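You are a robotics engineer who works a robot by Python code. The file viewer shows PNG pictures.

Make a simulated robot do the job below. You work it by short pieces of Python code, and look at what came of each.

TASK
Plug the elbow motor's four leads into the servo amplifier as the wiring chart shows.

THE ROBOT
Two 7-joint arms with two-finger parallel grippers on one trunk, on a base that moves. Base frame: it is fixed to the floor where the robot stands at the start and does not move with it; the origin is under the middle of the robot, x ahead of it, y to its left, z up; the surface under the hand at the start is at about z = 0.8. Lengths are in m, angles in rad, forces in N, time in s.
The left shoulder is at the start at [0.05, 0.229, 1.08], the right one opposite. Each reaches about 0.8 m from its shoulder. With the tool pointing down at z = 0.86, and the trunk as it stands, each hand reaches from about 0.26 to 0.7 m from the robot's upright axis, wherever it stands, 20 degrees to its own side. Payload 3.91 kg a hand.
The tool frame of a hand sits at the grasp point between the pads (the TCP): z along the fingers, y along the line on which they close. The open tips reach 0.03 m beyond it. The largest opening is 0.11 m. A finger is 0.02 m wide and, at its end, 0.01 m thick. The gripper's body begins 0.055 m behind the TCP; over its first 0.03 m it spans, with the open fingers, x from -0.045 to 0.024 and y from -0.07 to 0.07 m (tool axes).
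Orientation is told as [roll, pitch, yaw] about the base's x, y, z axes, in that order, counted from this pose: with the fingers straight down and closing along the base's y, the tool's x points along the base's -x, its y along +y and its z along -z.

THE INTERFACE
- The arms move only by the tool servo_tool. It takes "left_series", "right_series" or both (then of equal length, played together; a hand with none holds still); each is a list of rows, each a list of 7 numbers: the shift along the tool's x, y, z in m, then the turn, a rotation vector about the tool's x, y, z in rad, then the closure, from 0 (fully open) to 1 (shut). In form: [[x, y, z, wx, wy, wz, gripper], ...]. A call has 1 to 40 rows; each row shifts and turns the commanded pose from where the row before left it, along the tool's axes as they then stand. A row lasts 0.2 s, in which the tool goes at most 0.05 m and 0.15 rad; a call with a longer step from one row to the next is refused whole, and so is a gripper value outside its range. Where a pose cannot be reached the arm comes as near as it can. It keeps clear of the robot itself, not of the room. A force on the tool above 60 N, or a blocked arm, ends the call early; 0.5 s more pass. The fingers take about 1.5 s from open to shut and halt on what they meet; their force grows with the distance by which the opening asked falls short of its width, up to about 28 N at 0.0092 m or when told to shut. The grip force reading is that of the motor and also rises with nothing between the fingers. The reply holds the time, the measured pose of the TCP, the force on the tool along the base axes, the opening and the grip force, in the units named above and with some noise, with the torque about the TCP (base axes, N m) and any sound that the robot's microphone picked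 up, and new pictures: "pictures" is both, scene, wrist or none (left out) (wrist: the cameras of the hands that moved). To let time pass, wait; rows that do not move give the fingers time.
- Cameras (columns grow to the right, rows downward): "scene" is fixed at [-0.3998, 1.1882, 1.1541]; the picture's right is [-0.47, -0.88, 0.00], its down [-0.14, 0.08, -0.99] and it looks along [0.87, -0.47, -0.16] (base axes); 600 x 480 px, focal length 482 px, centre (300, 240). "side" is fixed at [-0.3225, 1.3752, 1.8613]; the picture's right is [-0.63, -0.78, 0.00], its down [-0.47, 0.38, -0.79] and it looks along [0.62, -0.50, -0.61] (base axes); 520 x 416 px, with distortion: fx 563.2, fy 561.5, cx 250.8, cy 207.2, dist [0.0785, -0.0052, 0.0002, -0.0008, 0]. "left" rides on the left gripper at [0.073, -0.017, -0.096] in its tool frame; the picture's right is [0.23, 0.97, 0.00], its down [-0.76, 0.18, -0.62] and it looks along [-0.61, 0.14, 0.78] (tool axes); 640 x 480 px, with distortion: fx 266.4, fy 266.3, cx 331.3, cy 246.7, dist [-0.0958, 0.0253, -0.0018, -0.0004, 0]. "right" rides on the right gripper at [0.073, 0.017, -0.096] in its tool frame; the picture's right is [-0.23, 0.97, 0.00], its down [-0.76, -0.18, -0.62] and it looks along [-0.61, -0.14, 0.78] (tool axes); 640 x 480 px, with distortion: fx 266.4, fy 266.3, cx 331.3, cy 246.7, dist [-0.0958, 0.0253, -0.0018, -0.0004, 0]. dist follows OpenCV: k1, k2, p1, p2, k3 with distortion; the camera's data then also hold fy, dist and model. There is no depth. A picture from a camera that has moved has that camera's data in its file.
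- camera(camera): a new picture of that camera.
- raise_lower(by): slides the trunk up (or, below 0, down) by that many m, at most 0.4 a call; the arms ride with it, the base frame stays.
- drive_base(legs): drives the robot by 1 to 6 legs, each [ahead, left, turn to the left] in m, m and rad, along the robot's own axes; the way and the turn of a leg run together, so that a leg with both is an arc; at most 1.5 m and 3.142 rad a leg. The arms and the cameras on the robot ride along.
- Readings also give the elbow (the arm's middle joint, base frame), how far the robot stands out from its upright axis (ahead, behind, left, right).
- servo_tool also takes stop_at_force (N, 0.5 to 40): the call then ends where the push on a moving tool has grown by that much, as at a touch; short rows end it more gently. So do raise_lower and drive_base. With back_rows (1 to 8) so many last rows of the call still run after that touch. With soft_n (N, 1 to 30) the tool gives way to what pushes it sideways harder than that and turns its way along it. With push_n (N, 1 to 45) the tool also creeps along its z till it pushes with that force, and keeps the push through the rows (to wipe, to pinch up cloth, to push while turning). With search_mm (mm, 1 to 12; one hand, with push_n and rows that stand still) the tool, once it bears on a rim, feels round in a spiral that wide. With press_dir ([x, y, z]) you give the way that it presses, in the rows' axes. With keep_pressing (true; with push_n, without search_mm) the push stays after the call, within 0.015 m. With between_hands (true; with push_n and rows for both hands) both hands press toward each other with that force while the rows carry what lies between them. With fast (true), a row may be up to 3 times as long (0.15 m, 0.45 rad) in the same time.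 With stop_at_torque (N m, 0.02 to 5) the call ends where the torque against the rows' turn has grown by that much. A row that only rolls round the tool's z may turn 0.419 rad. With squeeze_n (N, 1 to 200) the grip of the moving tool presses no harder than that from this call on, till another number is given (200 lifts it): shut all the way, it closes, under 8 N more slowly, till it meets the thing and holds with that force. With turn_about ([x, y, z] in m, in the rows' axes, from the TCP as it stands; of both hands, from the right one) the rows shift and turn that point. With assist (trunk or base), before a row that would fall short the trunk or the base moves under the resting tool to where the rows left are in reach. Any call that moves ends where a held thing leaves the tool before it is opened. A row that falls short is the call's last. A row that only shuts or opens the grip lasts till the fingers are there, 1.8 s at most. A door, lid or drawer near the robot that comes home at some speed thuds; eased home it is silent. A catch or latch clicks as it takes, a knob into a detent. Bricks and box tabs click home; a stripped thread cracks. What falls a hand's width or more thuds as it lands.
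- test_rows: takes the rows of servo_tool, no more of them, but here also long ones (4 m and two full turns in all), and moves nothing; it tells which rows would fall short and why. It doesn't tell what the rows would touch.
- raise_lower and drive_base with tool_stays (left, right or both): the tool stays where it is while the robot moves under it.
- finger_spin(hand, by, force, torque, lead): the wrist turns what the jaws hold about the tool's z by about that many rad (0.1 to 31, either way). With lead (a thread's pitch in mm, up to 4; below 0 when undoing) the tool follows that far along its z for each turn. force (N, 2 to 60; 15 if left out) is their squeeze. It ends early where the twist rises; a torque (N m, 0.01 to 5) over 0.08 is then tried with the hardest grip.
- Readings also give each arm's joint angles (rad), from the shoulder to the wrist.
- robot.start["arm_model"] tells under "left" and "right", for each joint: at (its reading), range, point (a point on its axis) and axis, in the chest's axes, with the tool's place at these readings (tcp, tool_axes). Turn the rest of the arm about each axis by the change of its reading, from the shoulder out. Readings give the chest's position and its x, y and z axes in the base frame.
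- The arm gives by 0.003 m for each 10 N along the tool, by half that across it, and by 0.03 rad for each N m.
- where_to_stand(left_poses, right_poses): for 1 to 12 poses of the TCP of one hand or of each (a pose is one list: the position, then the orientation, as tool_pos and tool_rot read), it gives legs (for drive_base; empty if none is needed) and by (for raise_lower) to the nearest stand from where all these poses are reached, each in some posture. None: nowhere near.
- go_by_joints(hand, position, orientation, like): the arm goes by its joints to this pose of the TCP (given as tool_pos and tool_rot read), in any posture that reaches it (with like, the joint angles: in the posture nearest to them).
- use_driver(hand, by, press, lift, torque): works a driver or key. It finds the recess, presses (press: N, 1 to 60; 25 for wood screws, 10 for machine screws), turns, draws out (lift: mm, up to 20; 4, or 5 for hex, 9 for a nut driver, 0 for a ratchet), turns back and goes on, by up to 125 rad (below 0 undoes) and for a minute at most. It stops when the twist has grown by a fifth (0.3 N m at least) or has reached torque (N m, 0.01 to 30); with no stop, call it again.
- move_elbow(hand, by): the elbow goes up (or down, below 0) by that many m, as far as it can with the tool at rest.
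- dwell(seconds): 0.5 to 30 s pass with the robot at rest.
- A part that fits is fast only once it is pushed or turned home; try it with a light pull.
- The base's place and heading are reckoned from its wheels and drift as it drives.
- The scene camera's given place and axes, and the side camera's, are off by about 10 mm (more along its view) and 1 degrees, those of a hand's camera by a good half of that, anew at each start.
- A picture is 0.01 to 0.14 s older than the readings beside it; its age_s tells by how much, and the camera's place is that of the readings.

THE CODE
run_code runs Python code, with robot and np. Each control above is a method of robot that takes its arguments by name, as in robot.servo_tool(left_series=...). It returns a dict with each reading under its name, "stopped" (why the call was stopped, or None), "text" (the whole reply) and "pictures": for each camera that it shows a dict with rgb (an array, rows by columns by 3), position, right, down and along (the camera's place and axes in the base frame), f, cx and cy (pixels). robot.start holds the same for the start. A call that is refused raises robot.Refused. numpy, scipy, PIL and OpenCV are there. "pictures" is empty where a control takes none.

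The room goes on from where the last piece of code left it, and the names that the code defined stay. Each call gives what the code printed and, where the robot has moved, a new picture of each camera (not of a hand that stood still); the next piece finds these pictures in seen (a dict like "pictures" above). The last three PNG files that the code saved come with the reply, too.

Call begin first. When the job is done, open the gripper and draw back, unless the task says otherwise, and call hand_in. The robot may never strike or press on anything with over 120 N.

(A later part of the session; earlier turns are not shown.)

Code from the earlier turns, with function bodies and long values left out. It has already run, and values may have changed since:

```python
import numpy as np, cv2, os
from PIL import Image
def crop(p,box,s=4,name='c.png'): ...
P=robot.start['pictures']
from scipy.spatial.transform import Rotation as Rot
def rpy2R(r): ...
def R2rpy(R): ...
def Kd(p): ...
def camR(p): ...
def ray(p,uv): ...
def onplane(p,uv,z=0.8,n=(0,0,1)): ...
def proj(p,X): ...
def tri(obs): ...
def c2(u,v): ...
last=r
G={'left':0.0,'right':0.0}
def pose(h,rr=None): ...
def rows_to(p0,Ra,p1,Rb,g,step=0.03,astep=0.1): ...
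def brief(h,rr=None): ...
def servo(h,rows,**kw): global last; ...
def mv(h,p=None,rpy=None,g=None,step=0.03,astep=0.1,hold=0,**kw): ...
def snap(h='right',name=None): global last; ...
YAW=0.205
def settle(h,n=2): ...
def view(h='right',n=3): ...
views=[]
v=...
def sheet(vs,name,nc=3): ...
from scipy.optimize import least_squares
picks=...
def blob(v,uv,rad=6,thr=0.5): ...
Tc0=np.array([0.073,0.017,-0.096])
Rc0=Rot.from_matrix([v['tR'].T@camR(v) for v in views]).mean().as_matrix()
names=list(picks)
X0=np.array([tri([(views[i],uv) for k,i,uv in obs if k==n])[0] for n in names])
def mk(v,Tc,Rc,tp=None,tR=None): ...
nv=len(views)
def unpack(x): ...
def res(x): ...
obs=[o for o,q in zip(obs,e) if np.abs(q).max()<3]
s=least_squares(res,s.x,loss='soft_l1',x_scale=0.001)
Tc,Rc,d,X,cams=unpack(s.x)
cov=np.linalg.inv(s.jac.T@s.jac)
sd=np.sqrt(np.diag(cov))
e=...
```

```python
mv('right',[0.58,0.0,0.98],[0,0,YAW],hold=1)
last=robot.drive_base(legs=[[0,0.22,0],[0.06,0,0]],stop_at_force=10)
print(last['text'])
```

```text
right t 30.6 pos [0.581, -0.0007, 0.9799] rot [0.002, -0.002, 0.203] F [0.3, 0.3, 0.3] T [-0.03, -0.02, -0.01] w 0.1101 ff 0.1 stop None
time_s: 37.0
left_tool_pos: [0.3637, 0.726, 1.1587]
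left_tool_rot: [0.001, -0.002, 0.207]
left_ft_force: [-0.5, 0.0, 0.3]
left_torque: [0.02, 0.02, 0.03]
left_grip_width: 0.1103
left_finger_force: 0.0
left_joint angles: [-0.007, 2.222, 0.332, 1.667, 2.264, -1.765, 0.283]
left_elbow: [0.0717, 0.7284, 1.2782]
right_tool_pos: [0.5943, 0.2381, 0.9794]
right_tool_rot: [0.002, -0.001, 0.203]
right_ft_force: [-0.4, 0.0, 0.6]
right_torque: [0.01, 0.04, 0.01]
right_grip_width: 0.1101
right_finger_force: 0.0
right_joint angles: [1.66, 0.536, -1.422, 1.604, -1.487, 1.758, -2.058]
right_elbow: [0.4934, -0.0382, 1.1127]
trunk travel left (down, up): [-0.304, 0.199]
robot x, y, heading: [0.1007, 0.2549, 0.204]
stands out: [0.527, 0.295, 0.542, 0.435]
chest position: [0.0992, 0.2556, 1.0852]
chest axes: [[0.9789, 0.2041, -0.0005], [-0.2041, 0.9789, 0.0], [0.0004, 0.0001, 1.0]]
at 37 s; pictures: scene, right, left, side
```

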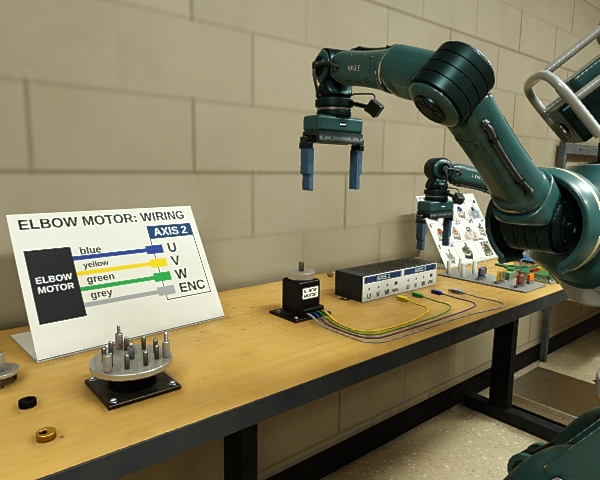

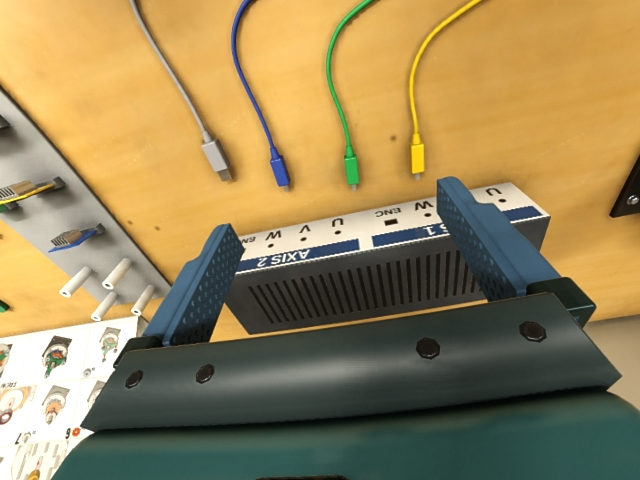

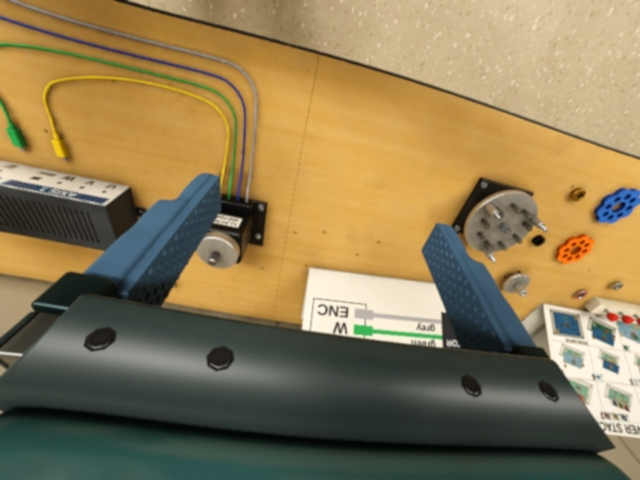

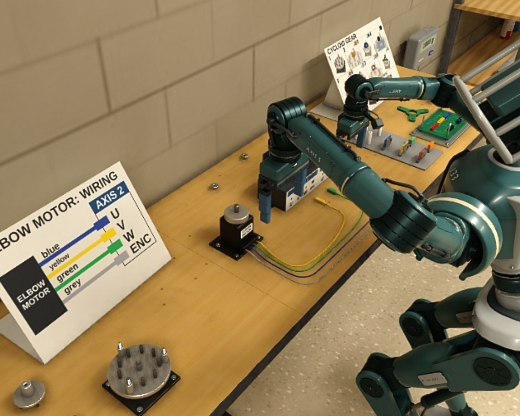

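```python
views2=[]
for p,o in [([0.60,0.22,0.96],[0,0,YAW]),([0.635,0.20,0.89],[0,0,YAW]),([0.62,0.27,0.91],[0,-0.1,YAW-0.6]),([0.63,0.15,0.91],[0,-0.1,YAW+0.7]),([0.62,0.19,0.90],[0,-0.55,YAW]),([0.62,0.19,0.92],[0.45,-0.1,YAW]),([0.62,0.21,0.92],[-0.45,-0.1,YAW]),([0.64,0.19,0.94],[0,0.25,YAW]),([0.63,0.28,0.89],[0,-0.1,YAW]),([0.65,0.13,0.89],[0,-0.1,YAW])]:
    mv('right',p,o,hold=2); v=view(); views2.append(v)
sheet(views2,'a.png',4)
```

```text
right t 38.4 pos [0.6009, 0.22, 0.9618] rot [0.002, -0.001, 0.203] F [0.4, -0.1, 0.9] T [0.03, 0.02, 0.02] w 0.1101 ff 0.1 stop None
right t 40.4 pos [0.6365, 0.2012, 0.8879] rot [0.002, -0.001, 0.203] F [-0.2, -0.7, -0.1] T [0.03, -0.02, 0.05] w 0.1101 ff 0.1 stop None
right t 43.3 pos [0.6191, 0.2686, 0.9112] rot [-0.003, -0.104, -0.387] F [-0.4, 0.0, -0.7] T [0.02, 0.01, 0.01] w 0.1101 ff 0.0 stop None
right t 47.3 pos [0.6286, 0.1485, 0.9095] rot [0.001, -0.099, 0.903] F [-0.2, 0.4, 0.3] T [0.0, 0.0, 0.03] w 0.1101 ff 0.1 stop None
right t 50.5 pos [0.621, 0.1919, 0.9008] rot [0.007, -0.547, 0.202] F [-0.6, -0.5, -0.3] T [0.0, 0.01, -0.04] w 0.1101 ff 0.0 stop None
right t 53.5 pos [0.6196, 0.1885, 0.9198] rot [0.448, -0.101, 0.205] F [0.2, 0.0, -0.2] T [0.02, -0.05, 0.02] w 0.1101 ff 0.0 stop None
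right t 56.7 pos [0.62, 0.2116, 0.9202] rot [-0.45, -0.097, 0.206] F [0.3, -1.0, 0.4] T [-0.01, 0.02, -0.04] w 0.1101 ff 0.1 stop None
right t 59.2 pos [0.6394, 0.1897, 0.9408] rot [-0.003, 0.248, 0.207] F [-0.4, -0.7, -0.5] T [-0.03, 0.04, 0.0] w 0.1101 ff 0.0 stop None
right t 61.5 pos [0.63, 0.2791, 0.8872] rot [0.005, -0.101, 0.204] F [-0.7, -0.6, -0.1] T [-0.02, 0.0, -0.04] w 0.1101 ff 0.1 stop None
right t 64.1 pos [0.6506, 0.1325, 0.8934] rot [-0.005, -0.105, 0.198] F [0.2, 0.1, 0.8] T [0.01, 0.01, 0.0] w 0.1101 ff 0.0 stop None
at 65 s; pictures: scene, right, side
```

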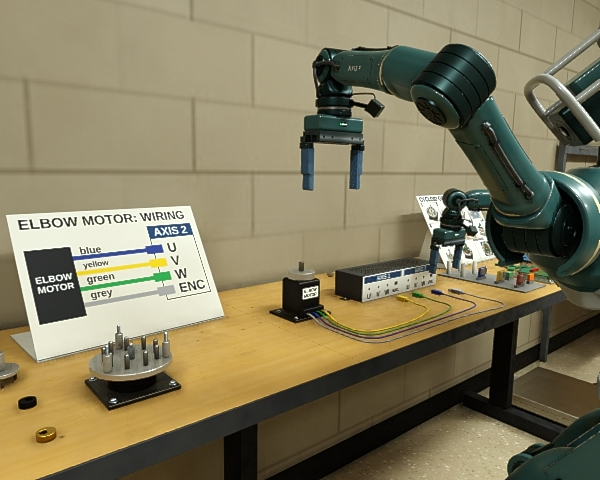

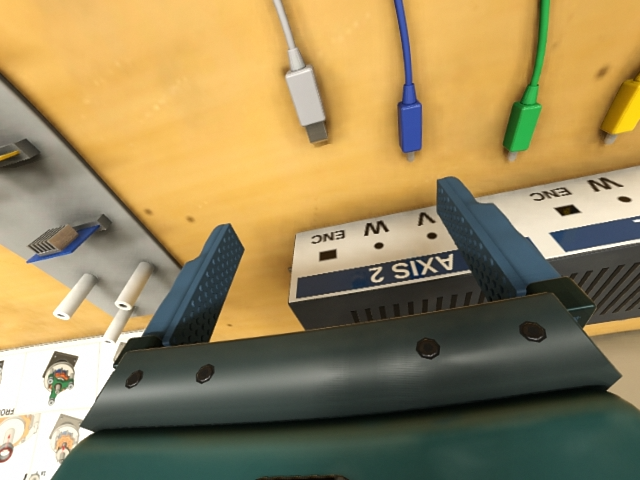

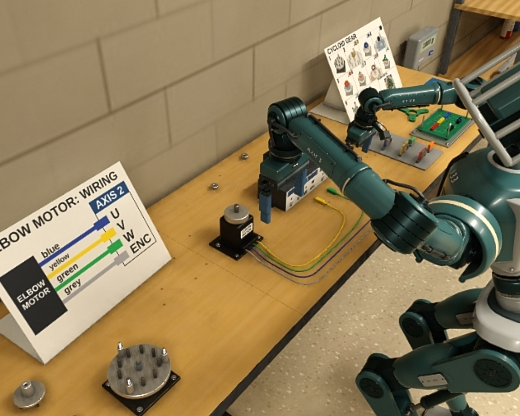

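```python
Xd=dict(zip(names,X))
c=mk(views2[-1],Tc,Rc)
man={'E':(328,255),'W':(379,245),'V':(432,236),'k1':(602,72),'k2':(191,220),'k3':(148,211)}
man={k:blob(c,uv,10) for k,uv in man.items()}
def sh(x,P_): return Rot.from_rotvec([0,0,x[2]]).apply(P_-[0.68,0.2,0])+[0.68+x[0],0.2+x[1],0]
s1=least_squares(lambda x:np.ravel([proj(c,sh(x,Xd[k]))-uv for k,uv in man.items()]),np.zeros(3)); print(s1.x,s1.fun)
# mask of own gripper (open)
mask=np.zeros((480,640),np.uint8)
cv2.fillPoly(mask,[np.array([(210,218),(235,215),(252,250),(218,335),(470,298),(430,215),(432,172),(462,170),(505,205),(570,270),(605,305),(640,380),(640,480),(30,480),(105,355),(140,325),(180,258)])],1)
mask=cv2.dilate(mask,np.ones((7,7),np.uint8))
obs2=[]
for i,v in enumerate(views2):
    c=mk(v,Tc,Rc)
    for k in names:
        uv=proj(c,sh(s1.x,Xd[k]))
        if not(15<uv[0]<625 and 15<uv[1]<465) or mask[int(uv[1]),int(uv[0])]: continue
        b=blob(v,uv,12 if k=='E' else 7)
        if np.linalg.norm(b-uv)<3: obs2.append((k,i+9,b))
        else: print('skip',k,i,b-uv)
allv=views+views2; allobs=obs+obs2; nv=len(allv)
def unpack(x):
    Tc=Tc0+x[:3]; Rc=Rot.from_rotvec(x[3:6]).as_matrix()@Rc0
    d=x[9:9+6*nv].reshape(nv,6); X=x[9+6*nv:].reshape(-1,3)
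    cams=[mk(v,Tc,Rc,v['tp']+d[i,:3],Rot.from_rotvec(d[i,3:]).as_matrix()@v['tR']) for i,v in enumerate(allv)]
    return Tc,Rc,d,X,cams
def res(x):
    Tc,Rc,d,X,cams=unpack(x); Xo=sh(x[6:9],X)
    e=[(proj(cams[i],(X if i>=9 else Xo)[names.index(k)])-uv)/0.15 for k,i,uv in allobs]
    return np.concatenate([np.ravel(e),x[:3]/0.004,x[3:6]/0.012,(d[:,:3]/0.0004).ravel(),(d[:,3:]/0.0015).ravel()])
s=least_squares(res,np.concatenate([s.x[:6],-s1.x,np.zeros(6*nv),sh(s1.x,X).ravel()]),loss='soft_l1',x_scale=0.001,max_nfev=40)
Tc,Rc,d,X,cams=unpack(s.x)
cov=np.linalg.inv(s.jac.T@s.jac); sd=np.sqrt(np.diag(cov))
print(Tc,s.x[:9],sd[:6]); print(d.std(0))
for n,x,e in zip(names,X,sd[9+6*nv:].reshape(-1,3)): print(n,x,e)
print('rms px',np.sqrt(np.mean((s.fun[:2*len(allobs)]*0.15)**2)),np.abs(s.fun[:2*len(allobs)]*0.15).max(),len(obs2))
Xd=dict(zip(names,X))
```

```text
[-0.0005  0.0032 -0.0021] [ 0.1209 -0.404   0.0819 -0.3812 -0.1344 -0.2503 -0.5786  0.0716  0.3722 -0.107   0.3402 -0.1456]
skip k2 3 [-2.6493 -2.0189]
skip k3 3 [-2.9992 -2.2765]
skip k2 5 [-2.9757  1.1621]
[ 0.0738  0.0177 -0.0925] [ 0.0008  0.0007  0.0035 -0.0007 -0.0029  0.0057  0.0004 -0.0026  0.0023] [0.0008 0.0007 0.0007 0.002  0.0017 0.0021]
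[0.0005 0.0005 0.0006 0.0008 0.0004 0.0006]
U [0.6876 0.2419 0.8361] [0.0006 0.0005 0.0007]
V [0.6955 0.2038 0.8361] [0.0006 0.0005 0.0007]
W [0.7033 0.1657 0.8361] [0.0006 0.0005 0.0007]
E [0.7112 0.1276 0.8361] [0.0006 0.0006 0.0007]
U1 [0.6524 0.4133 0.8359] [0.0007 0.0008 0.0008]
V1 [0.6601 0.3748 0.8361] [0.0007 0.0007 0.0008]
k1 [0.5991 0.2999 0.8003] [0.0007 0.0006 0.0008]
k2 [0.6986 0.0116 0.8003] [0.0007 0.0009 0.0009]
k3 [ 0.6885 -0.0217  0.8005] [0.0007 0.001  0.001 ]
rms px 0.04412559920609717 0.21223564664335018 65
at 65 s; pictures: none, as the robot has not moved
```

```python
cams2=cams[9:]
def ortho(c,cen,ax,ay,w,h,res=0.0001):
    # picture right = ax, picture up = ay
    xs=np.arange(-w/2,w/2,res); ys=np.arange(h/2,-h/2,-res)
    xx,yy=np.meshgrid(xs,ys)
    Pw=np.array(cen)+xx[...,None]*np.array(ax)+yy[...,None]*np.array(ay)
    Xc=(Pw.reshape(-1,3)-c['position'])@camR(c); K,dd=Kd(c)
    x=Xc[:,0]/Xc[:,2];y=Xc[:,1]/Xc[:,2];r2=x*x+y*y; f=1+dd[0]*r2+dd[1]*r2*r2
    u=K[0,0]*(x*f+2*dd[2]*x*y+dd[3]*(r2+2*x*x))+K[0,2]; v=K[1,1]*(y*f+dd[2]*(r2+2*y*y)+2*dd[3]*x*y)+K[1,2]
    return cv2.remap(c['rgb'],u.reshape(xx.shape).astype(np.float32),v.reshape(xx.shape).astype(np.float32),cv2.INTER_CUBIC)
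def grid(im,res=0.0001,st=0.005):
    im=im.copy(); h,w=im.shape[:2]; n=st/res; ov=im.copy()
    for k in range(-60,61):
        col=(255,0,0) if k==0 else (0,255,255)
        cv2.line(ov,(int(w/2+k*n),0),(int(w/2+k*n),h),col,1); cv2.line(ov,(0,int(h/2+k*n)),(w,int(h/2+k*n)),col,1)
    return cv2.addWeighted(im,0.7,ov,0.3,0)
def zoom(c,X,half=40,s=6):
    uv=proj(c,X); u,v=int(uv[0]),int(uv[1])
    return np.array(Image.fromarray(c['rgb']).crop((u-half,v-half,u+half,v+half)).resize((2*half*s,2*half*s),Image.BICUBIC))
plug0={'grey':onplane(cams2[9],(306,97),0.81),'blue':onplane(cams2[9],(410,127),0.81),'green':onplane(cams2[9],(522,128),0.81),'yellow':onplane(cams2[9],(628,103),0.81)}
print(plug0)
Image.fromarray(np.vstack([np.hstack([zoom(cams2[i],plug0[k],45,5) for i in (1,9,5,6)]) for k in ('grey','blue')])).save('a.png')
```

```text
{'grey': array([0.6076, 0.1202, 0.81  ]), 'blue': array([0.627, 0.183, 0.81 ]), 'green': array([0.6284, 0.2571, 0.81  ]), 'yellow': array([0.6142, 0.3194, 0.81  ])}
at 65 s; pictures: a.png
```

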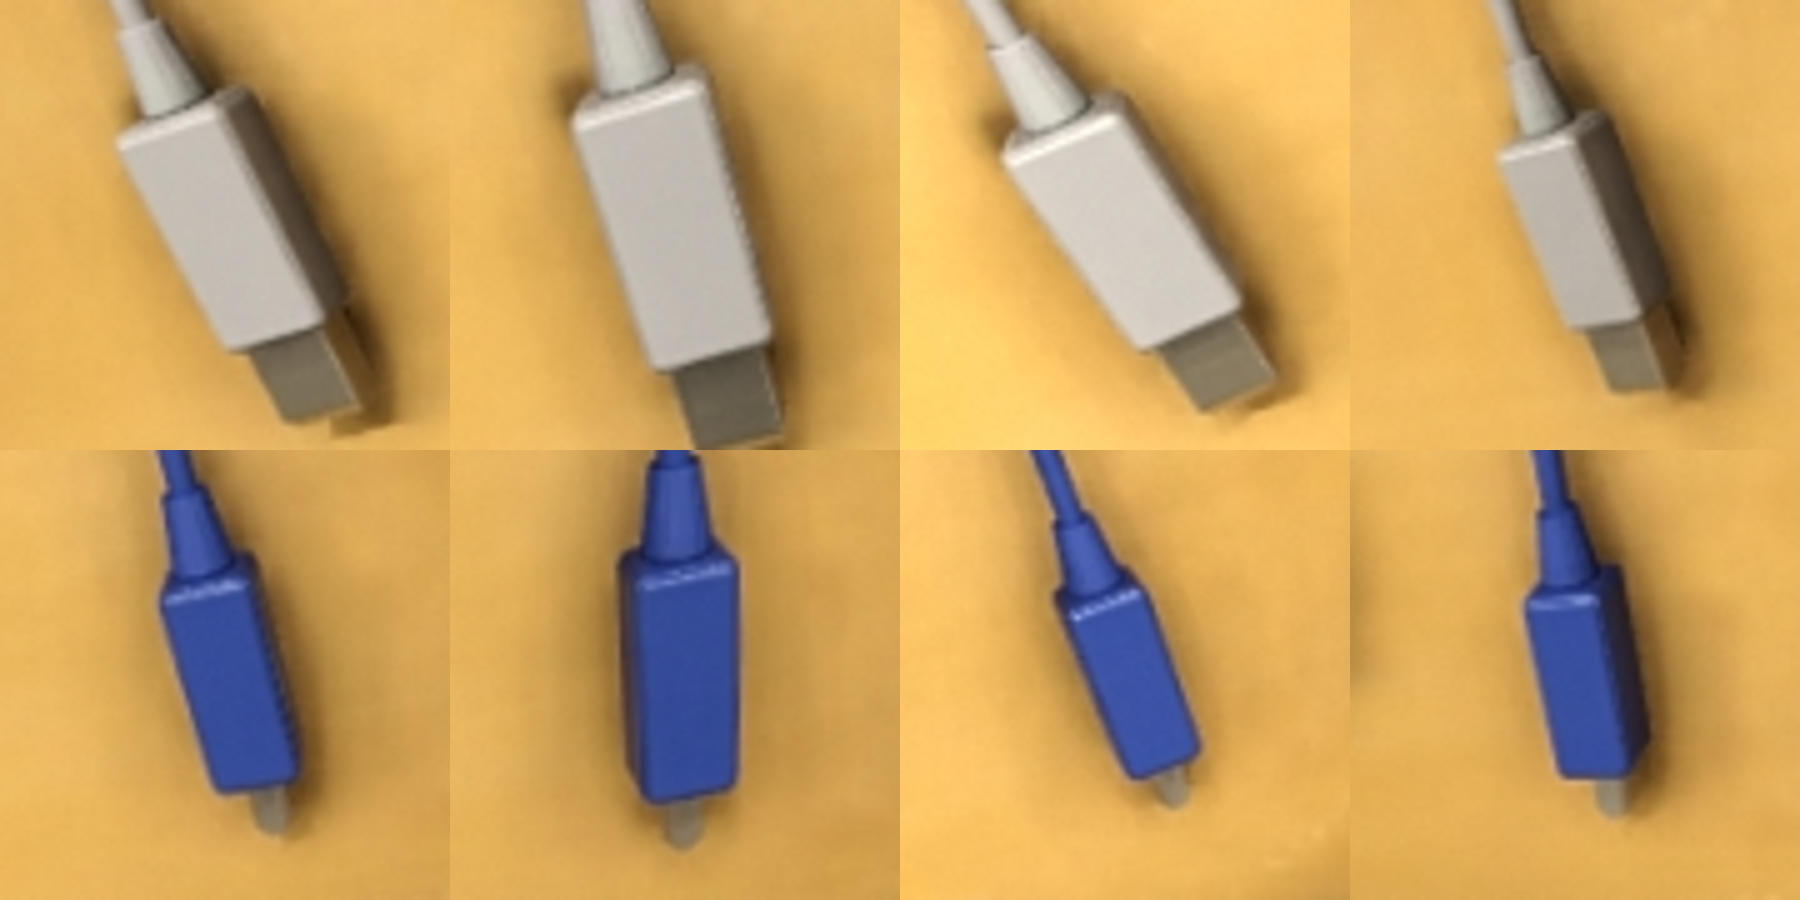

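```python
def zuv(c,X,px,half=45,s=5):
    uv=proj(c,X); return np.array([int(uv[0])-half+(px[0]+0.5)/s-0.5,int(uv[1])-half+(px[1]+0.5)/s-0.5])
idx=(1,9,5,6)
pk={'grey':{'rl':[(118,148),(571,122),(1001,158),(1498,158)],'rr':[(222,108),(705,92),(1118,115),(1580,143)],'fl':[(228,352),(655,373),(1140,352),(1574,328)],'fr':[(327,320),(773,338),(1243,308),(1642,319)],'tl':[(287,424),None,(1205,413),(1614,392)],'tr':[(360,405),(783,431),(1277,379),(1668,388)]},
'blue':{'rl':[(160,603),(632,580),(1068,620),(1526,605)],'rr':[(247,585),(738,570),(1145,594),(1600,600)],'fl':[(214,797),(643,806),(1133,783),(1561,780)],'fr':[(295,782),(738,795),(1203,755),(1630,780)],'tip':[(274,835),(683,850),(1178,808),(1614,818)]}}
for row,k in enumerate(pk):
    Q={}
    for n,l in pk[k].items():
        o=[(cams2[i],zuv(cams2[i],plug0[k],(q[0]-450*j,q[1]-450*row))) for j,(i,q) in enumerate(zip(idx,l)) if q]
        Q[n],e=tri(o); print(k,n,Q[n],np.abs(e).max())
    f=(Q['fl']+Q['fr'])/2; b=(Q['rl']+Q['rr'])/2
    print('cen',(f+b)/2,'L',np.linalg.norm(f-b),'W',np.linalg.norm(Q['fl']-Q['fr']),np.linalg.norm(Q['rl']-Q['rr']),'yaw',np.arctan2((f-b)[1],(f-b)[0]))
    t=Q['tip'] if 'tip' in Q else (Q['tl']+Q['tr'])/2
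    print('tip',t-f,np.linalg.norm((t-f)[:2]))
    if 'tl' in Q: print(np.linalg.norm(Q['tl']-Q['tr']))
nA=np.array([np.cos(0.2035),np.sin(0.2035),0]); tA=np.array([-nA[1],nA[0],0]); ez=np.array([0,0,1.])
print(np.arctan2(*( (Xd['E']-Xd['U1'])[:2]*[1,-1])))
Image.fromarray(np.hstack([grid(ortho(cams2[9],Xd[k],-tA,ez,0.04,0.04)) for k in ('W','E')])).save('a.png')
```

```text
grey rl [0.596  0.11   0.8118] 0.9
grey rr [0.5935 0.1244 0.8107] 0.9
grey fl [0.6236 0.116  0.8113] 0.5
grey fr [0.62   0.1306 0.8121] 0.5
grey tl [0.6348 0.1206 0.8103] 0.4
grey tr [0.6327 0.1313 0.8097] 0.6
cen [0.6083 0.1202 0.8115] L 0.0276940088064653 W 0.015091201324170984 0.014671530432540606 yaw 0.2231966834086482
tip [ 0.012   0.0026 -0.0017] 0.01224841588760743
0.010964509583378308
blue rl [0.6157 0.1754 0.8107] 1.1
blue rr [0.6138 0.1871 0.8118] 0.4
blue fl [0.6433 0.1801 0.8118] 0.5
blue fr [0.641  0.1918 0.8127] 0.7
blue tip [0.6518 0.1876 0.8076] 0.3
cen [0.6285 0.1836 0.8117] L 0.02784075856969399 W 0.011948323588193832 0.011920279932681894 yaw 0.1703837818374982
tip [ 0.0096  0.0016 -0.0047] 0.009711088262933572
0.2028164589427798
at 65 s; pictures: a.png
```

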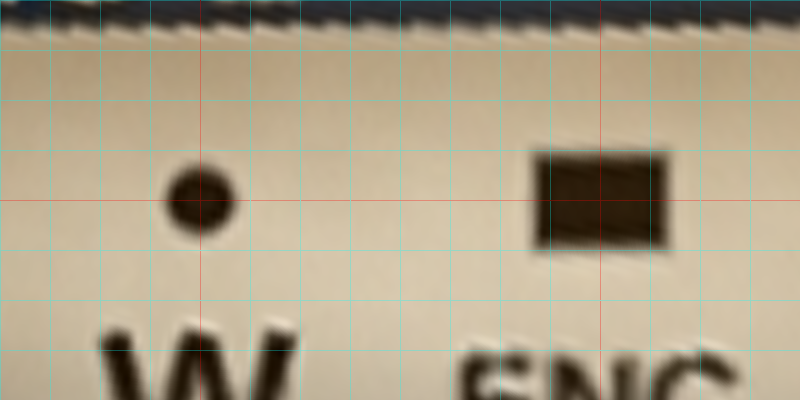

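```python
ims=[]
for k,i in (('grey',9),('blue',1),('green',8),('yellow',8)):
    ims.append(grid(ortho(cams2[i],[*plug0[k][:2],0.812],-tA,nA,0.04,0.07)))
Image.fromarray(np.hstack(ims)).save('a.png')
v0=mk(dict(P['right'],tp=np.array(robot.start['right_tool_pos']),tR=rpy2R(robot.start['right_tool_rot'])),Tc,Rc)
Image.fromarray(np.hstack([ortho(cams[0],[0.57,0.24,0.803],-tA,nA,0.4,0.36,0.0005),ortho(P['left'],[0.52,0.38,0.803],-tA,nA,0.7,0.45,0.000625)[:720]])).save('b.png')
```

```text
at 65 s; pictures: a.png, b.png
```

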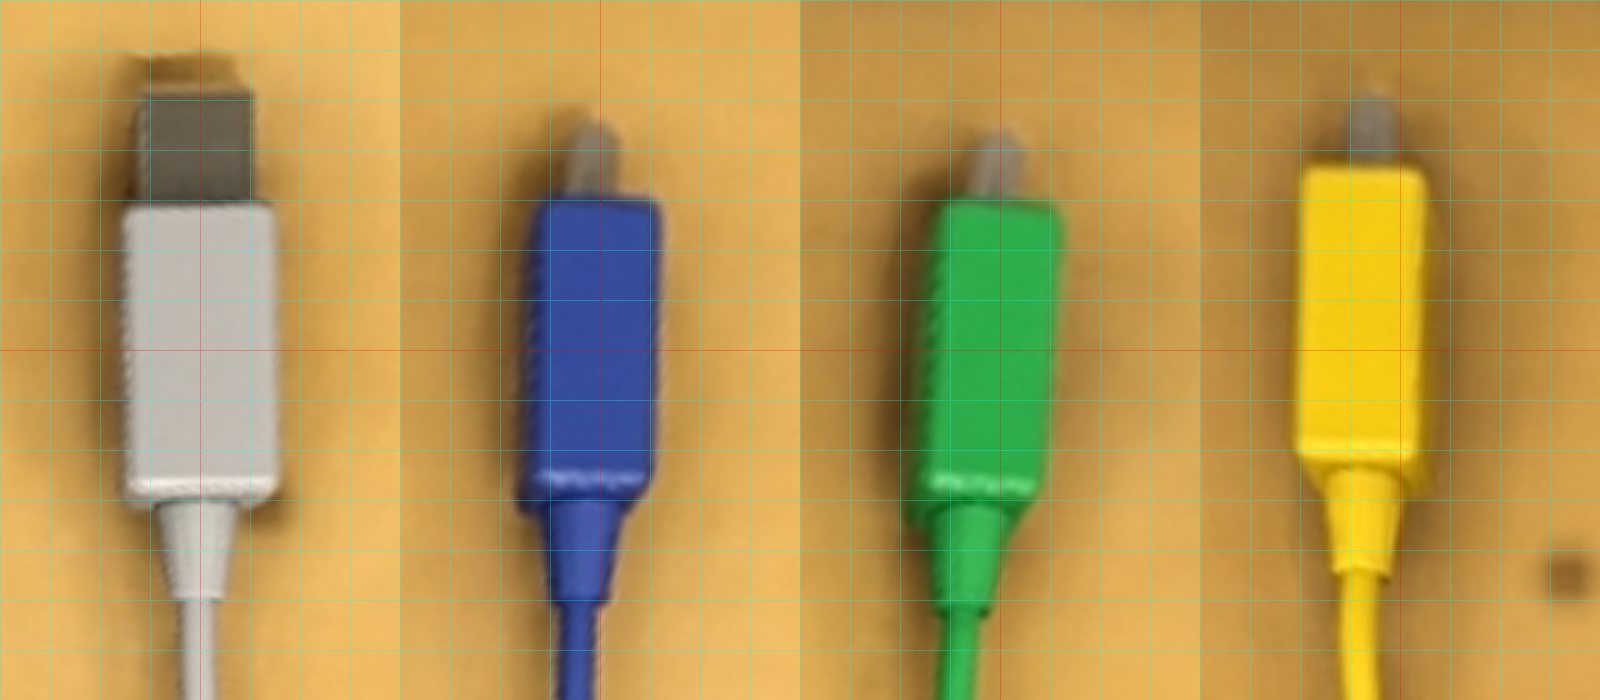

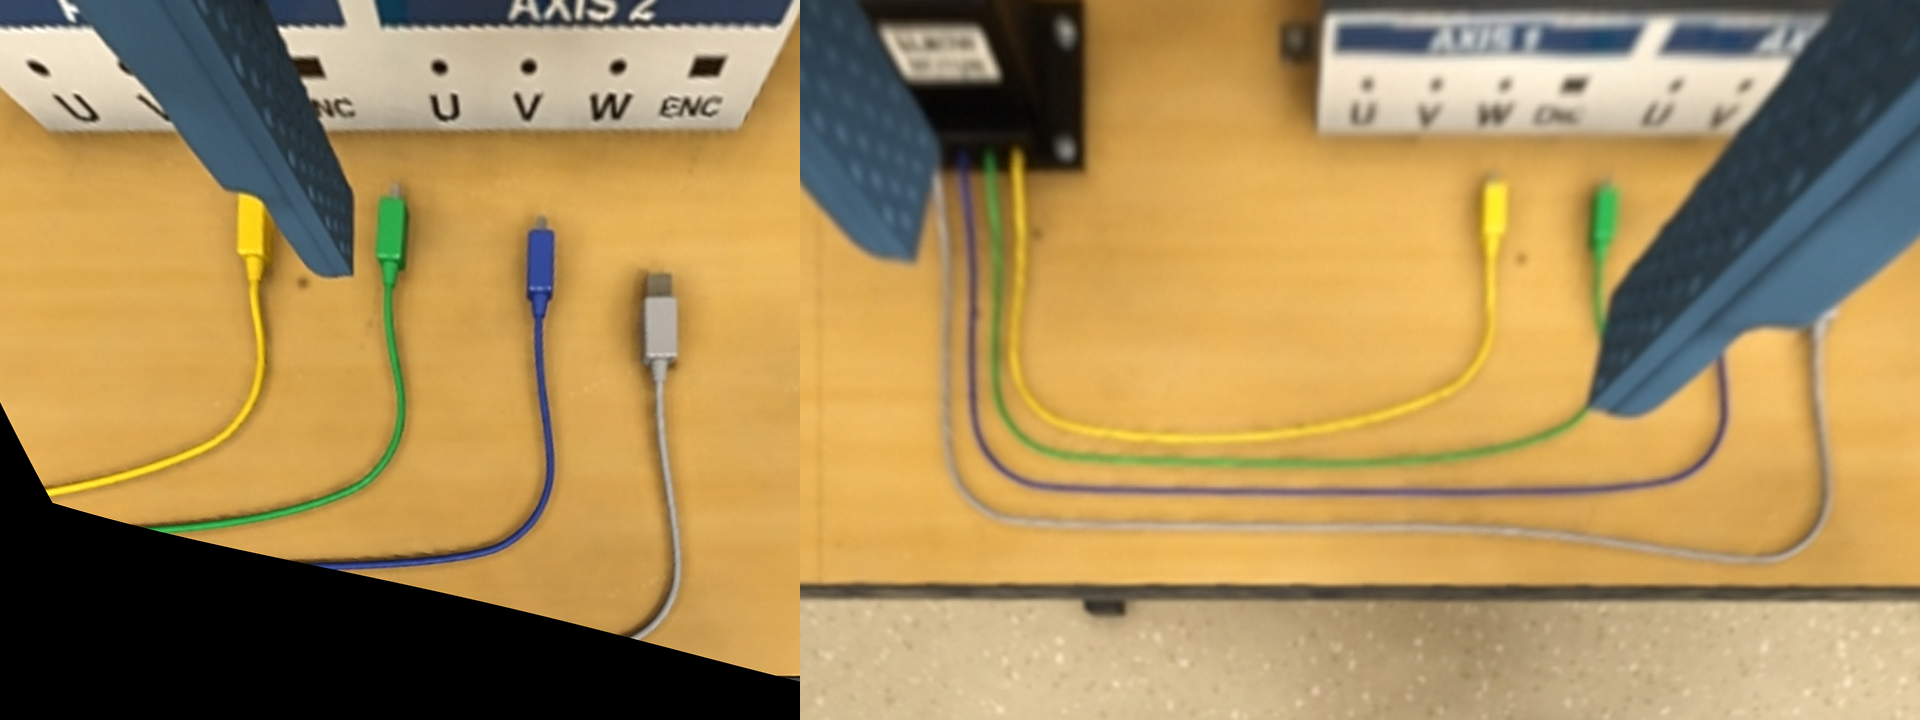

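```python
YA=0.203
nA=np.array([np.cos(YA),np.sin(YA),0]); tA=np.array([-nA[1],nA[0],0])
def dirv(y): return np.array([np.cos(y),np.sin(y),0])
def gw(w): return 1-w/0.11
def fine(h,p,o,n=2,tol=0.0004):
    for i in range(n):
        p0,Ra=pose(h)
        if np.linalg.norm(p0-p)<tol and Rot.from_matrix(Ra.T@rpy2R(o)).magnitude()<0.004: break
        mv(h,p,o,hold=2)
def rcam(n=2): return mk(view('right',n),Tc,Rc)
plug={'grey':(plug0['grey']+0.0005*nA,0.218),'blue':(plug0['blue']+0.001*nA+0.0005*tA,0.165),'green':(plug0['green']+0.0005*nA+0.0008*tA,0.125),'yellow':(plug0['yellow']+0.004*nA+0.004*tA,0.18)}
c0,y0=plug['grey']; gp=c0-0.002*dirv(y0)
mv('right',[gp[0],gp[1],0.89],[0,0,y0],g=gw(0.034),hold=4)
mv('right',[gp[0],gp[1],0.85],[0,0,y0],hold=2,step=0.015)
fine('right',np.array([gp[0],gp[1],0.85]),[0,0,y0])
c=rcam()
def over(c,pts,box=(230,80,430,300),s=5,name='a.png'):
    im=np.array(Image.fromarray(c['rgb']).crop(box).resize(((box[2]-box[0])*s,(box[3]-box[1])*s),Image.BICUBIC))
    for X_ in pts:
        uv=(proj(c,X_)-box[:2]+0.5)*s-0.5; cv2.circle(im,(int(round(uv[0])),int(round(uv[1]))),3,(255,0,0),-1)
    if name: Image.fromarray(im).save(name)
    return im
w=last['right_grip_width']
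tips=[c['tp']+c['tR']@[x,y,0.03] for x in(-0.01,0.01) for y in (-w/2,w/2)]
d0=dirv(y0); t0=np.cross(ez,d0)
cor=[[*(c0+a*0.014*d0+b*0.0075*t0)[:2],0.812] for a in(-1,1) for b in(-1,1)]
over(c,tips+cor);
```

```text
right t 66.3 pos [0.6059, 0.1176, 0.891] rot [0.004, 0.003, 0.223] F [0.3, -0.3, 0.2] T [-0.02, 0.01, 0.0] w 0.0346 ff 0.0 stop None
right t 67.5 pos [0.6077, 0.1211, 0.8486] rot [-0.003, 0.0, 0.215] F [-0.1, -0.4, -0.1] T [-0.03, 0.01, 0.0] w 0.0346 ff 0.0 stop None
right t 68.2 pos [0.6056, 0.1195, 0.8504] rot [-0.003, 0.0, 0.223] F [-0.1, 0.4, -0.1] T [0.01, 0.0, 0.0] w 0.0346 ff 0.1 stop None
right t 68.9 pos [0.6062, 0.119, 0.8498] rot [-0.003, 0.001, 0.215] F [-0.6, 0.8, 0.6] T [0.0, 0.0, 0.01] w 0.0346 ff 0.1 stop None
at 70 s; pictures: scene, right, side, a.png
```

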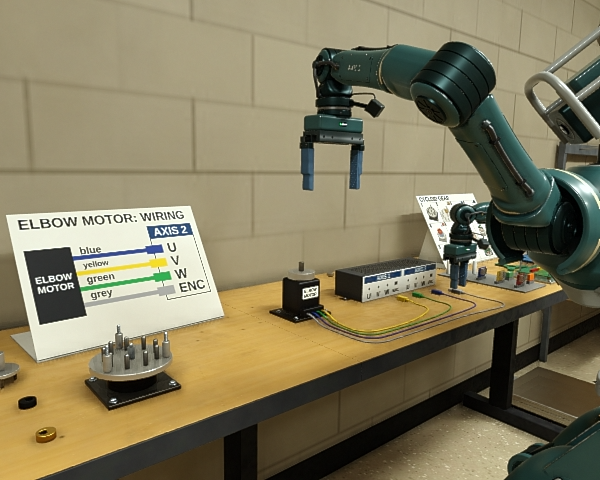

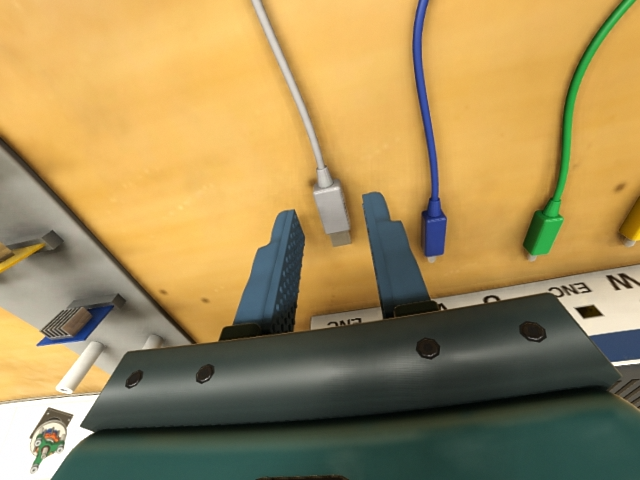

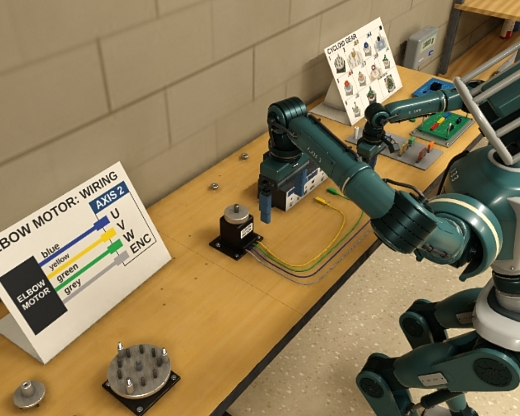

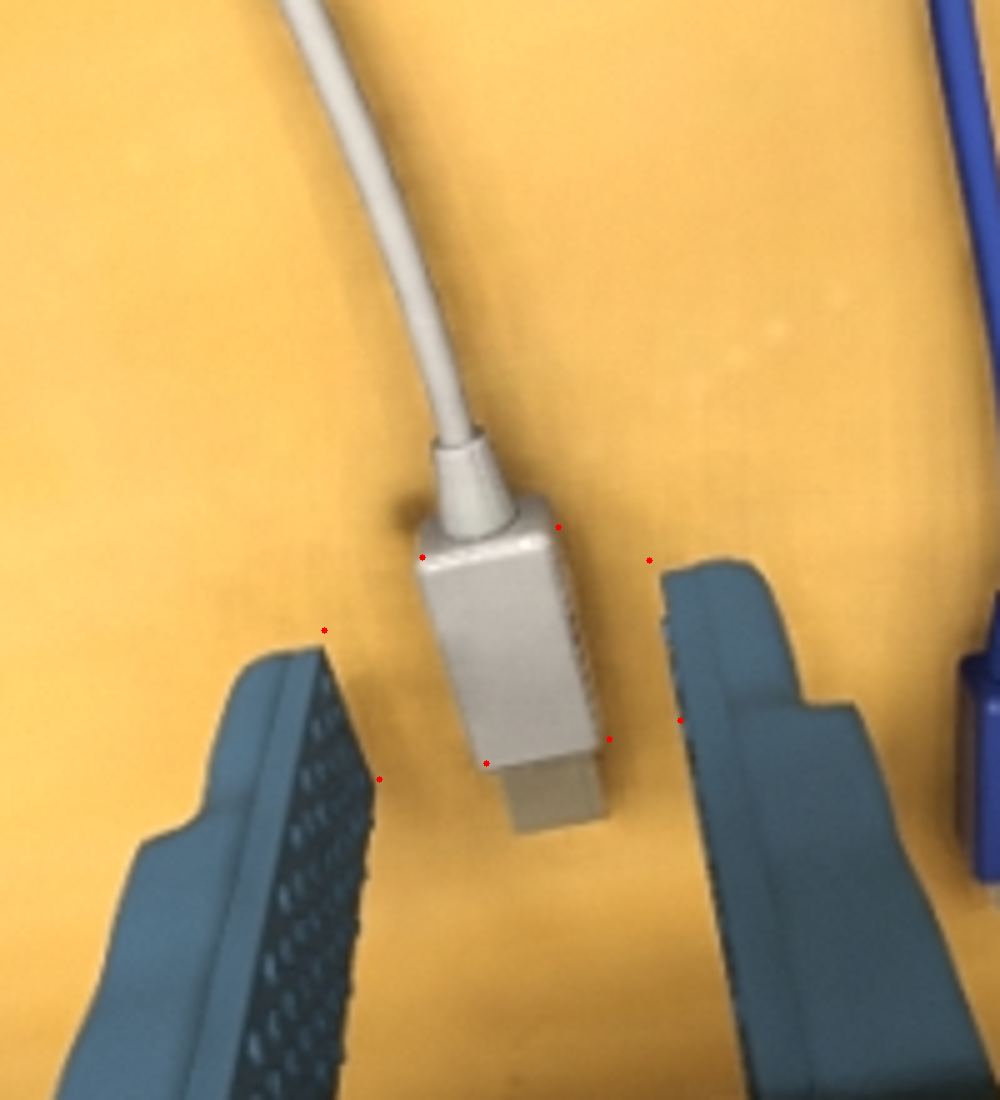

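```python
mv('right',[gp[0],gp[1],0.836],[0,0,y0],step=0.007,hold=3,stop_at_force=4)
mv('right',[gp[0],gp[1],0.827],[0,0,y0],step=0.0008,stop_at_force=2.5)
print(last['text'])
for i in range(3): settle('right',2); brief('right')
```

```text
right t 70.9 pos [0.6066, 0.1211, 0.8356] rot [0.003, -0.006, 0.215] F [0.5, 0.3, 0.1] T [-0.01, 0.02, 0.02] w 0.0346 ff 0.1 stop None
right t 73.3 pos [0.6053, 0.1202, 0.8293] rot [0.001, 0.002, 0.218] F [0.2, -0.3, -0.6] T [0.02, 0.0, 0.01] w 0.0346 ff 0.0 stop stopped in row 9 (right hand): the force on the tool changed by as much as was asked; the commanded pose now lies on the row's line, as far along as the tool got
time_s: 73.3
left_tool_pos: [0.3635, 0.7258, 1.157]
left_tool_rot: [0.001, -0.004, 0.207]
left_ft_force: [0.2, -0.3, -0.5]
left_torque: [0.01, 0.01, 0.0]
left_grip_width: 0.1103
left_finger_force: 0.0
left_joint angles: [-0.005, 2.227, 0.33, 1.662, 2.269, -1.766, 0.279]
left_elbow: [0.0703, 0.7316, 1.2733]
right_tool_pos: [0.6053, 0.1202, 0.8293]
right_tool_rot: [0.001, 0.002, 0.218]
right_ft_force: [0.2, -0.3, -0.6]
right_torque: [0.02, 0.0, 0.01]
right_grip_width: 0.0346
right_finger_force: 0.0
right_joint angles: [1.525, 0.867, -1.707, 1.745, -1.627, 1.407, -2.274]
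right_elbow: [0.4524, -0.1337, 1.0681]
right joints allow a turn about the tool's z of: [5.236, -0.698]
trunk travel left (down, up): [-0.302, 0.201]
robot x, y, heading: [0.1003, 0.2548, 0.204]
stands out: [0.516, 0.295, 0.54, 0.518]
chest position: [0.099, 0.2558, 1.082]
chest axes: [[0.9789, 0.2041, 0.0], [-0.2041, 0.9789, 0.0], [0.0, 0.0, 1.0]]
stopped in row 9 (right hand): the force on the tool changed by as much as was asked; the commanded pose now lies on the row's line, as far along as the tool got
right t 73.7 pos [0.6053, 0.1202, 0.8293] rot [0.001, 0.002, 0.218] F [-0.6, 0.2, -0.4] T [0.02, -0.01, 0.0] w 0.0346 ff 0.0 stop None
right t 74.2 pos [0.6053, 0.1202, 0.8293] rot [0.001, 0.002, 0.218] F [0.0, -0.6, 1.1] T [0.01, -0.02, 0.01] w 0.0346 ff 0.1 stop None
right t 74.7 pos [0.6053, 0.1202, 0.8293] rot [0.001, 0.002, 0.218] F [-0.2, -1.4, -0.3] T [0.04, 0.04, 0.03] w 0.0346 ff 0.1 stop None
at 75 s; pictures: scene, right, side
```

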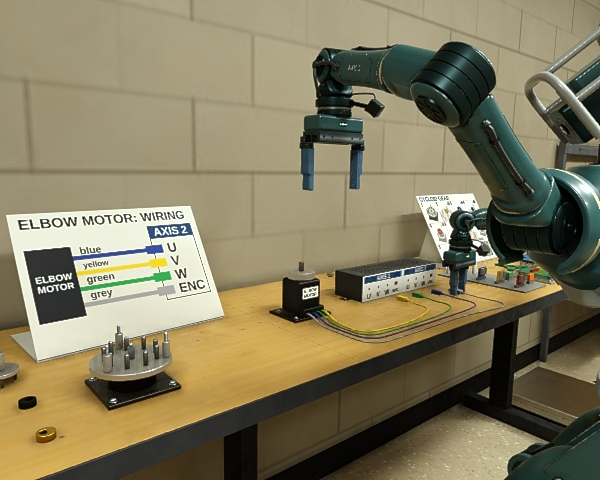

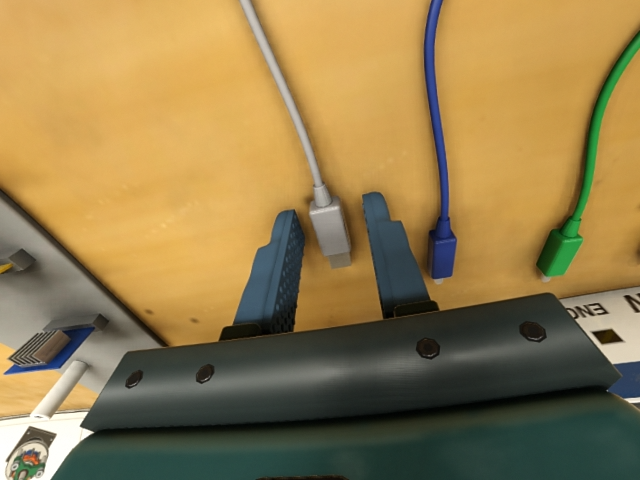

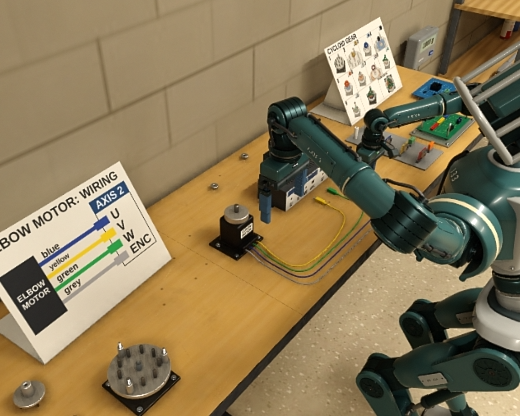

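```python
def rel(h,dv,n=1,g=None,hold=0,rot=(0,0,0),**kw):
    # shift by dv (base axes) from the commanded pose
    if g is not None: G[h]=g
    _,R=pose(h); dl=R.T@np.array(dv,float)/n; w=R.T@np.array(rot,float)/n
    servo(h,[[*map(float,dl),*map(float,w),G[h]]]*n+[[0,0,0,0,0,0,G[h]]]*hold,**kw); brief(h); return last
rel('right',[0,0,0.001],hold=1)
rel('right',[0,0,0],g=1.0,hold=3)
cg=rcam(); 
rel('right',[0,0,0.031],n=5,hold=3)
c=rcam()
Image.fromarray(np.hstack([over(cg,[],(270,150,410,300),6,None),over(c,[],(270,150,410,300),6,None)])).save('a.png')
print(cg['tp'],c['tp'])
```

```text
right t 75.2 pos [0.6053, 0.1203, 0.8301] rot [0.003, 0.002, 0.218] F [0.4, -0.1, -0.7] T [-0.03, -0.02, -0.01] w 0.0346 ff 0.1 stop None
right t 77.4 pos [0.6048, 0.1206, 0.8303] rot [0.003, 0.001, 0.218] F [1.0, 0.6, 1.1] T [0.05, -0.06, 0.01] w 0.0147 ff 28.2 stop None
right t 79.7 pos [0.6054, 0.1209, 0.8624] rot [0.003, 0.002, 0.22] F [1.1, 0.7, -0.4] T [0.01, 0.02, 0.0] w 0.0147 ff 28.1 stop None
[0.6048 0.1192 0.8319] [0.6054 0.1208 0.8622]
at 80 s; pictures: scene, right, side, a.png
```

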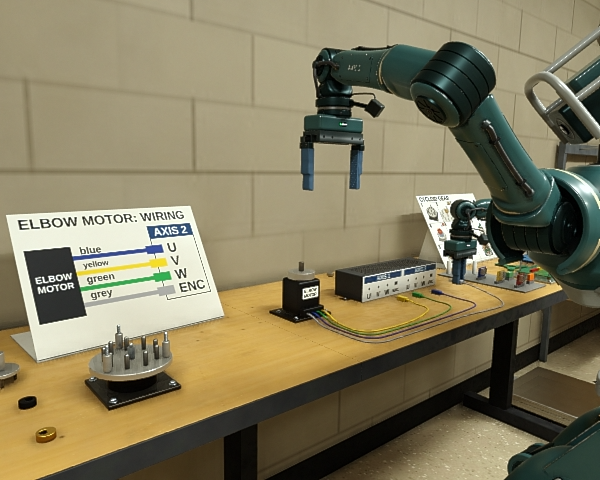

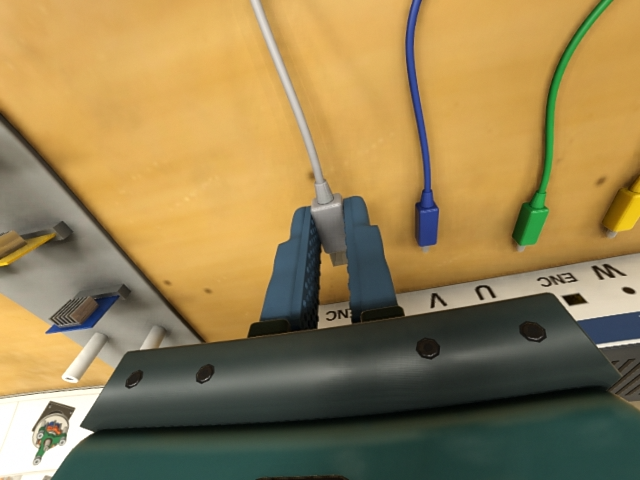

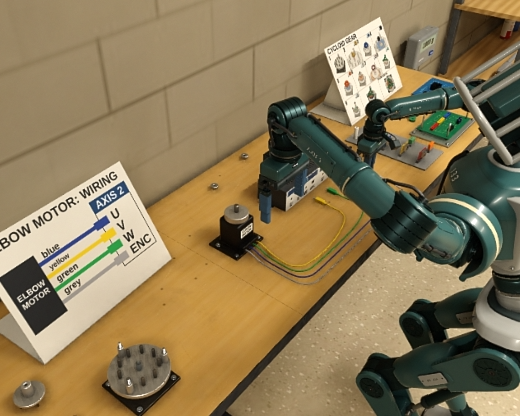

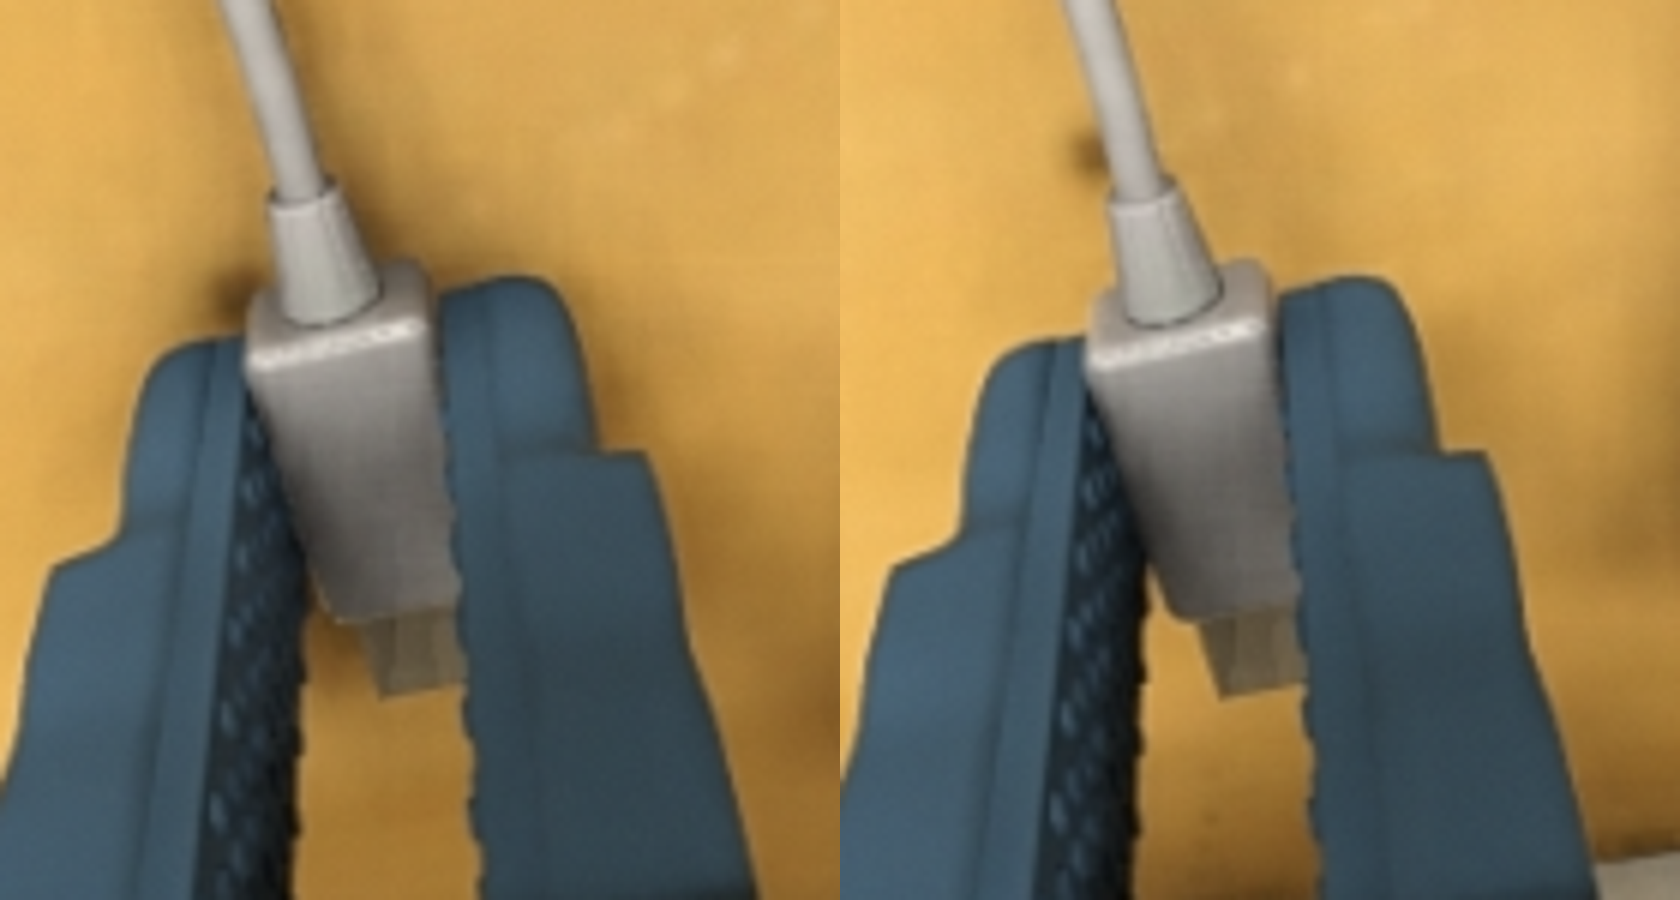

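```python
ct=mk(dict(c,tp=np.zeros(3),tR=np.eye(3)),Tc,Rc)   # camera in tool frame
def tpx(px,box=(270,150),s=6): return np.array([box[0]+(px[0]+.5)/s-.5,box[1]+(px[1]+.5)/s-.5])
for n,px,z in (('nose corner',(380,698),0.0203),('front corner',(333,625),0.018),('rear l',(243,362),0.018),('rear r',(430,326),0.018)):
    print(n,onplane(ct,tpx(px),z))
tipT=np.array([-0.029,0,0.024])
Rg=rpy2R([0,0,YA])
tgt=Xd['E']-0.008*nA-Rg@tipT
mv('right',tgt-0.02*nA,[0,0,YA],step=0.012,hold=2)
rel('right',0.02*nA,n=3,hold=3)
c=rcam(3); print(tgt,c['tp'],R2rpy(c['tR']))
Xd['E1']=Xd['U1']+(Xd['E']-Xd['U']); Xd['W1']=Xd['U1']+(Xd['W']-Xd['U'])
over(c,[Xd[k] for k in 'UVWE']+[c['tp']+c['tR']@tipT],(270,150,530,330),6);
```

```text
nose corner [-0.0279 -0.0055  0.0203]
front corner [-0.0161 -0.0071  0.018 ]
rear l [ 0.0122 -0.0073  0.018 ]
rear r [0.0119 0.0079 0.018 ]
right t 81.9 pos [0.6548, 0.1153, 0.8592] rot [-0.002, -0.001, 0.204] F [0.5, -0.1, -0.3] T [0.0, -0.01, 0.04] w 0.0147 ff 28.2 stop None
right t 83.2 pos [0.6746, 0.1191, 0.8607] rot [-0.002, -0.001, 0.204] F [-0.2, 0.8, 0.1] T [-0.05, -0.03, 0.04] w 0.0147 ff 27.9 stop None
[0.675  0.1201 0.8601] [0.6746 0.119  0.8607] [-0.002 -0.001  0.204]
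at 84 s; pictures: scene, right, side, a.png
```

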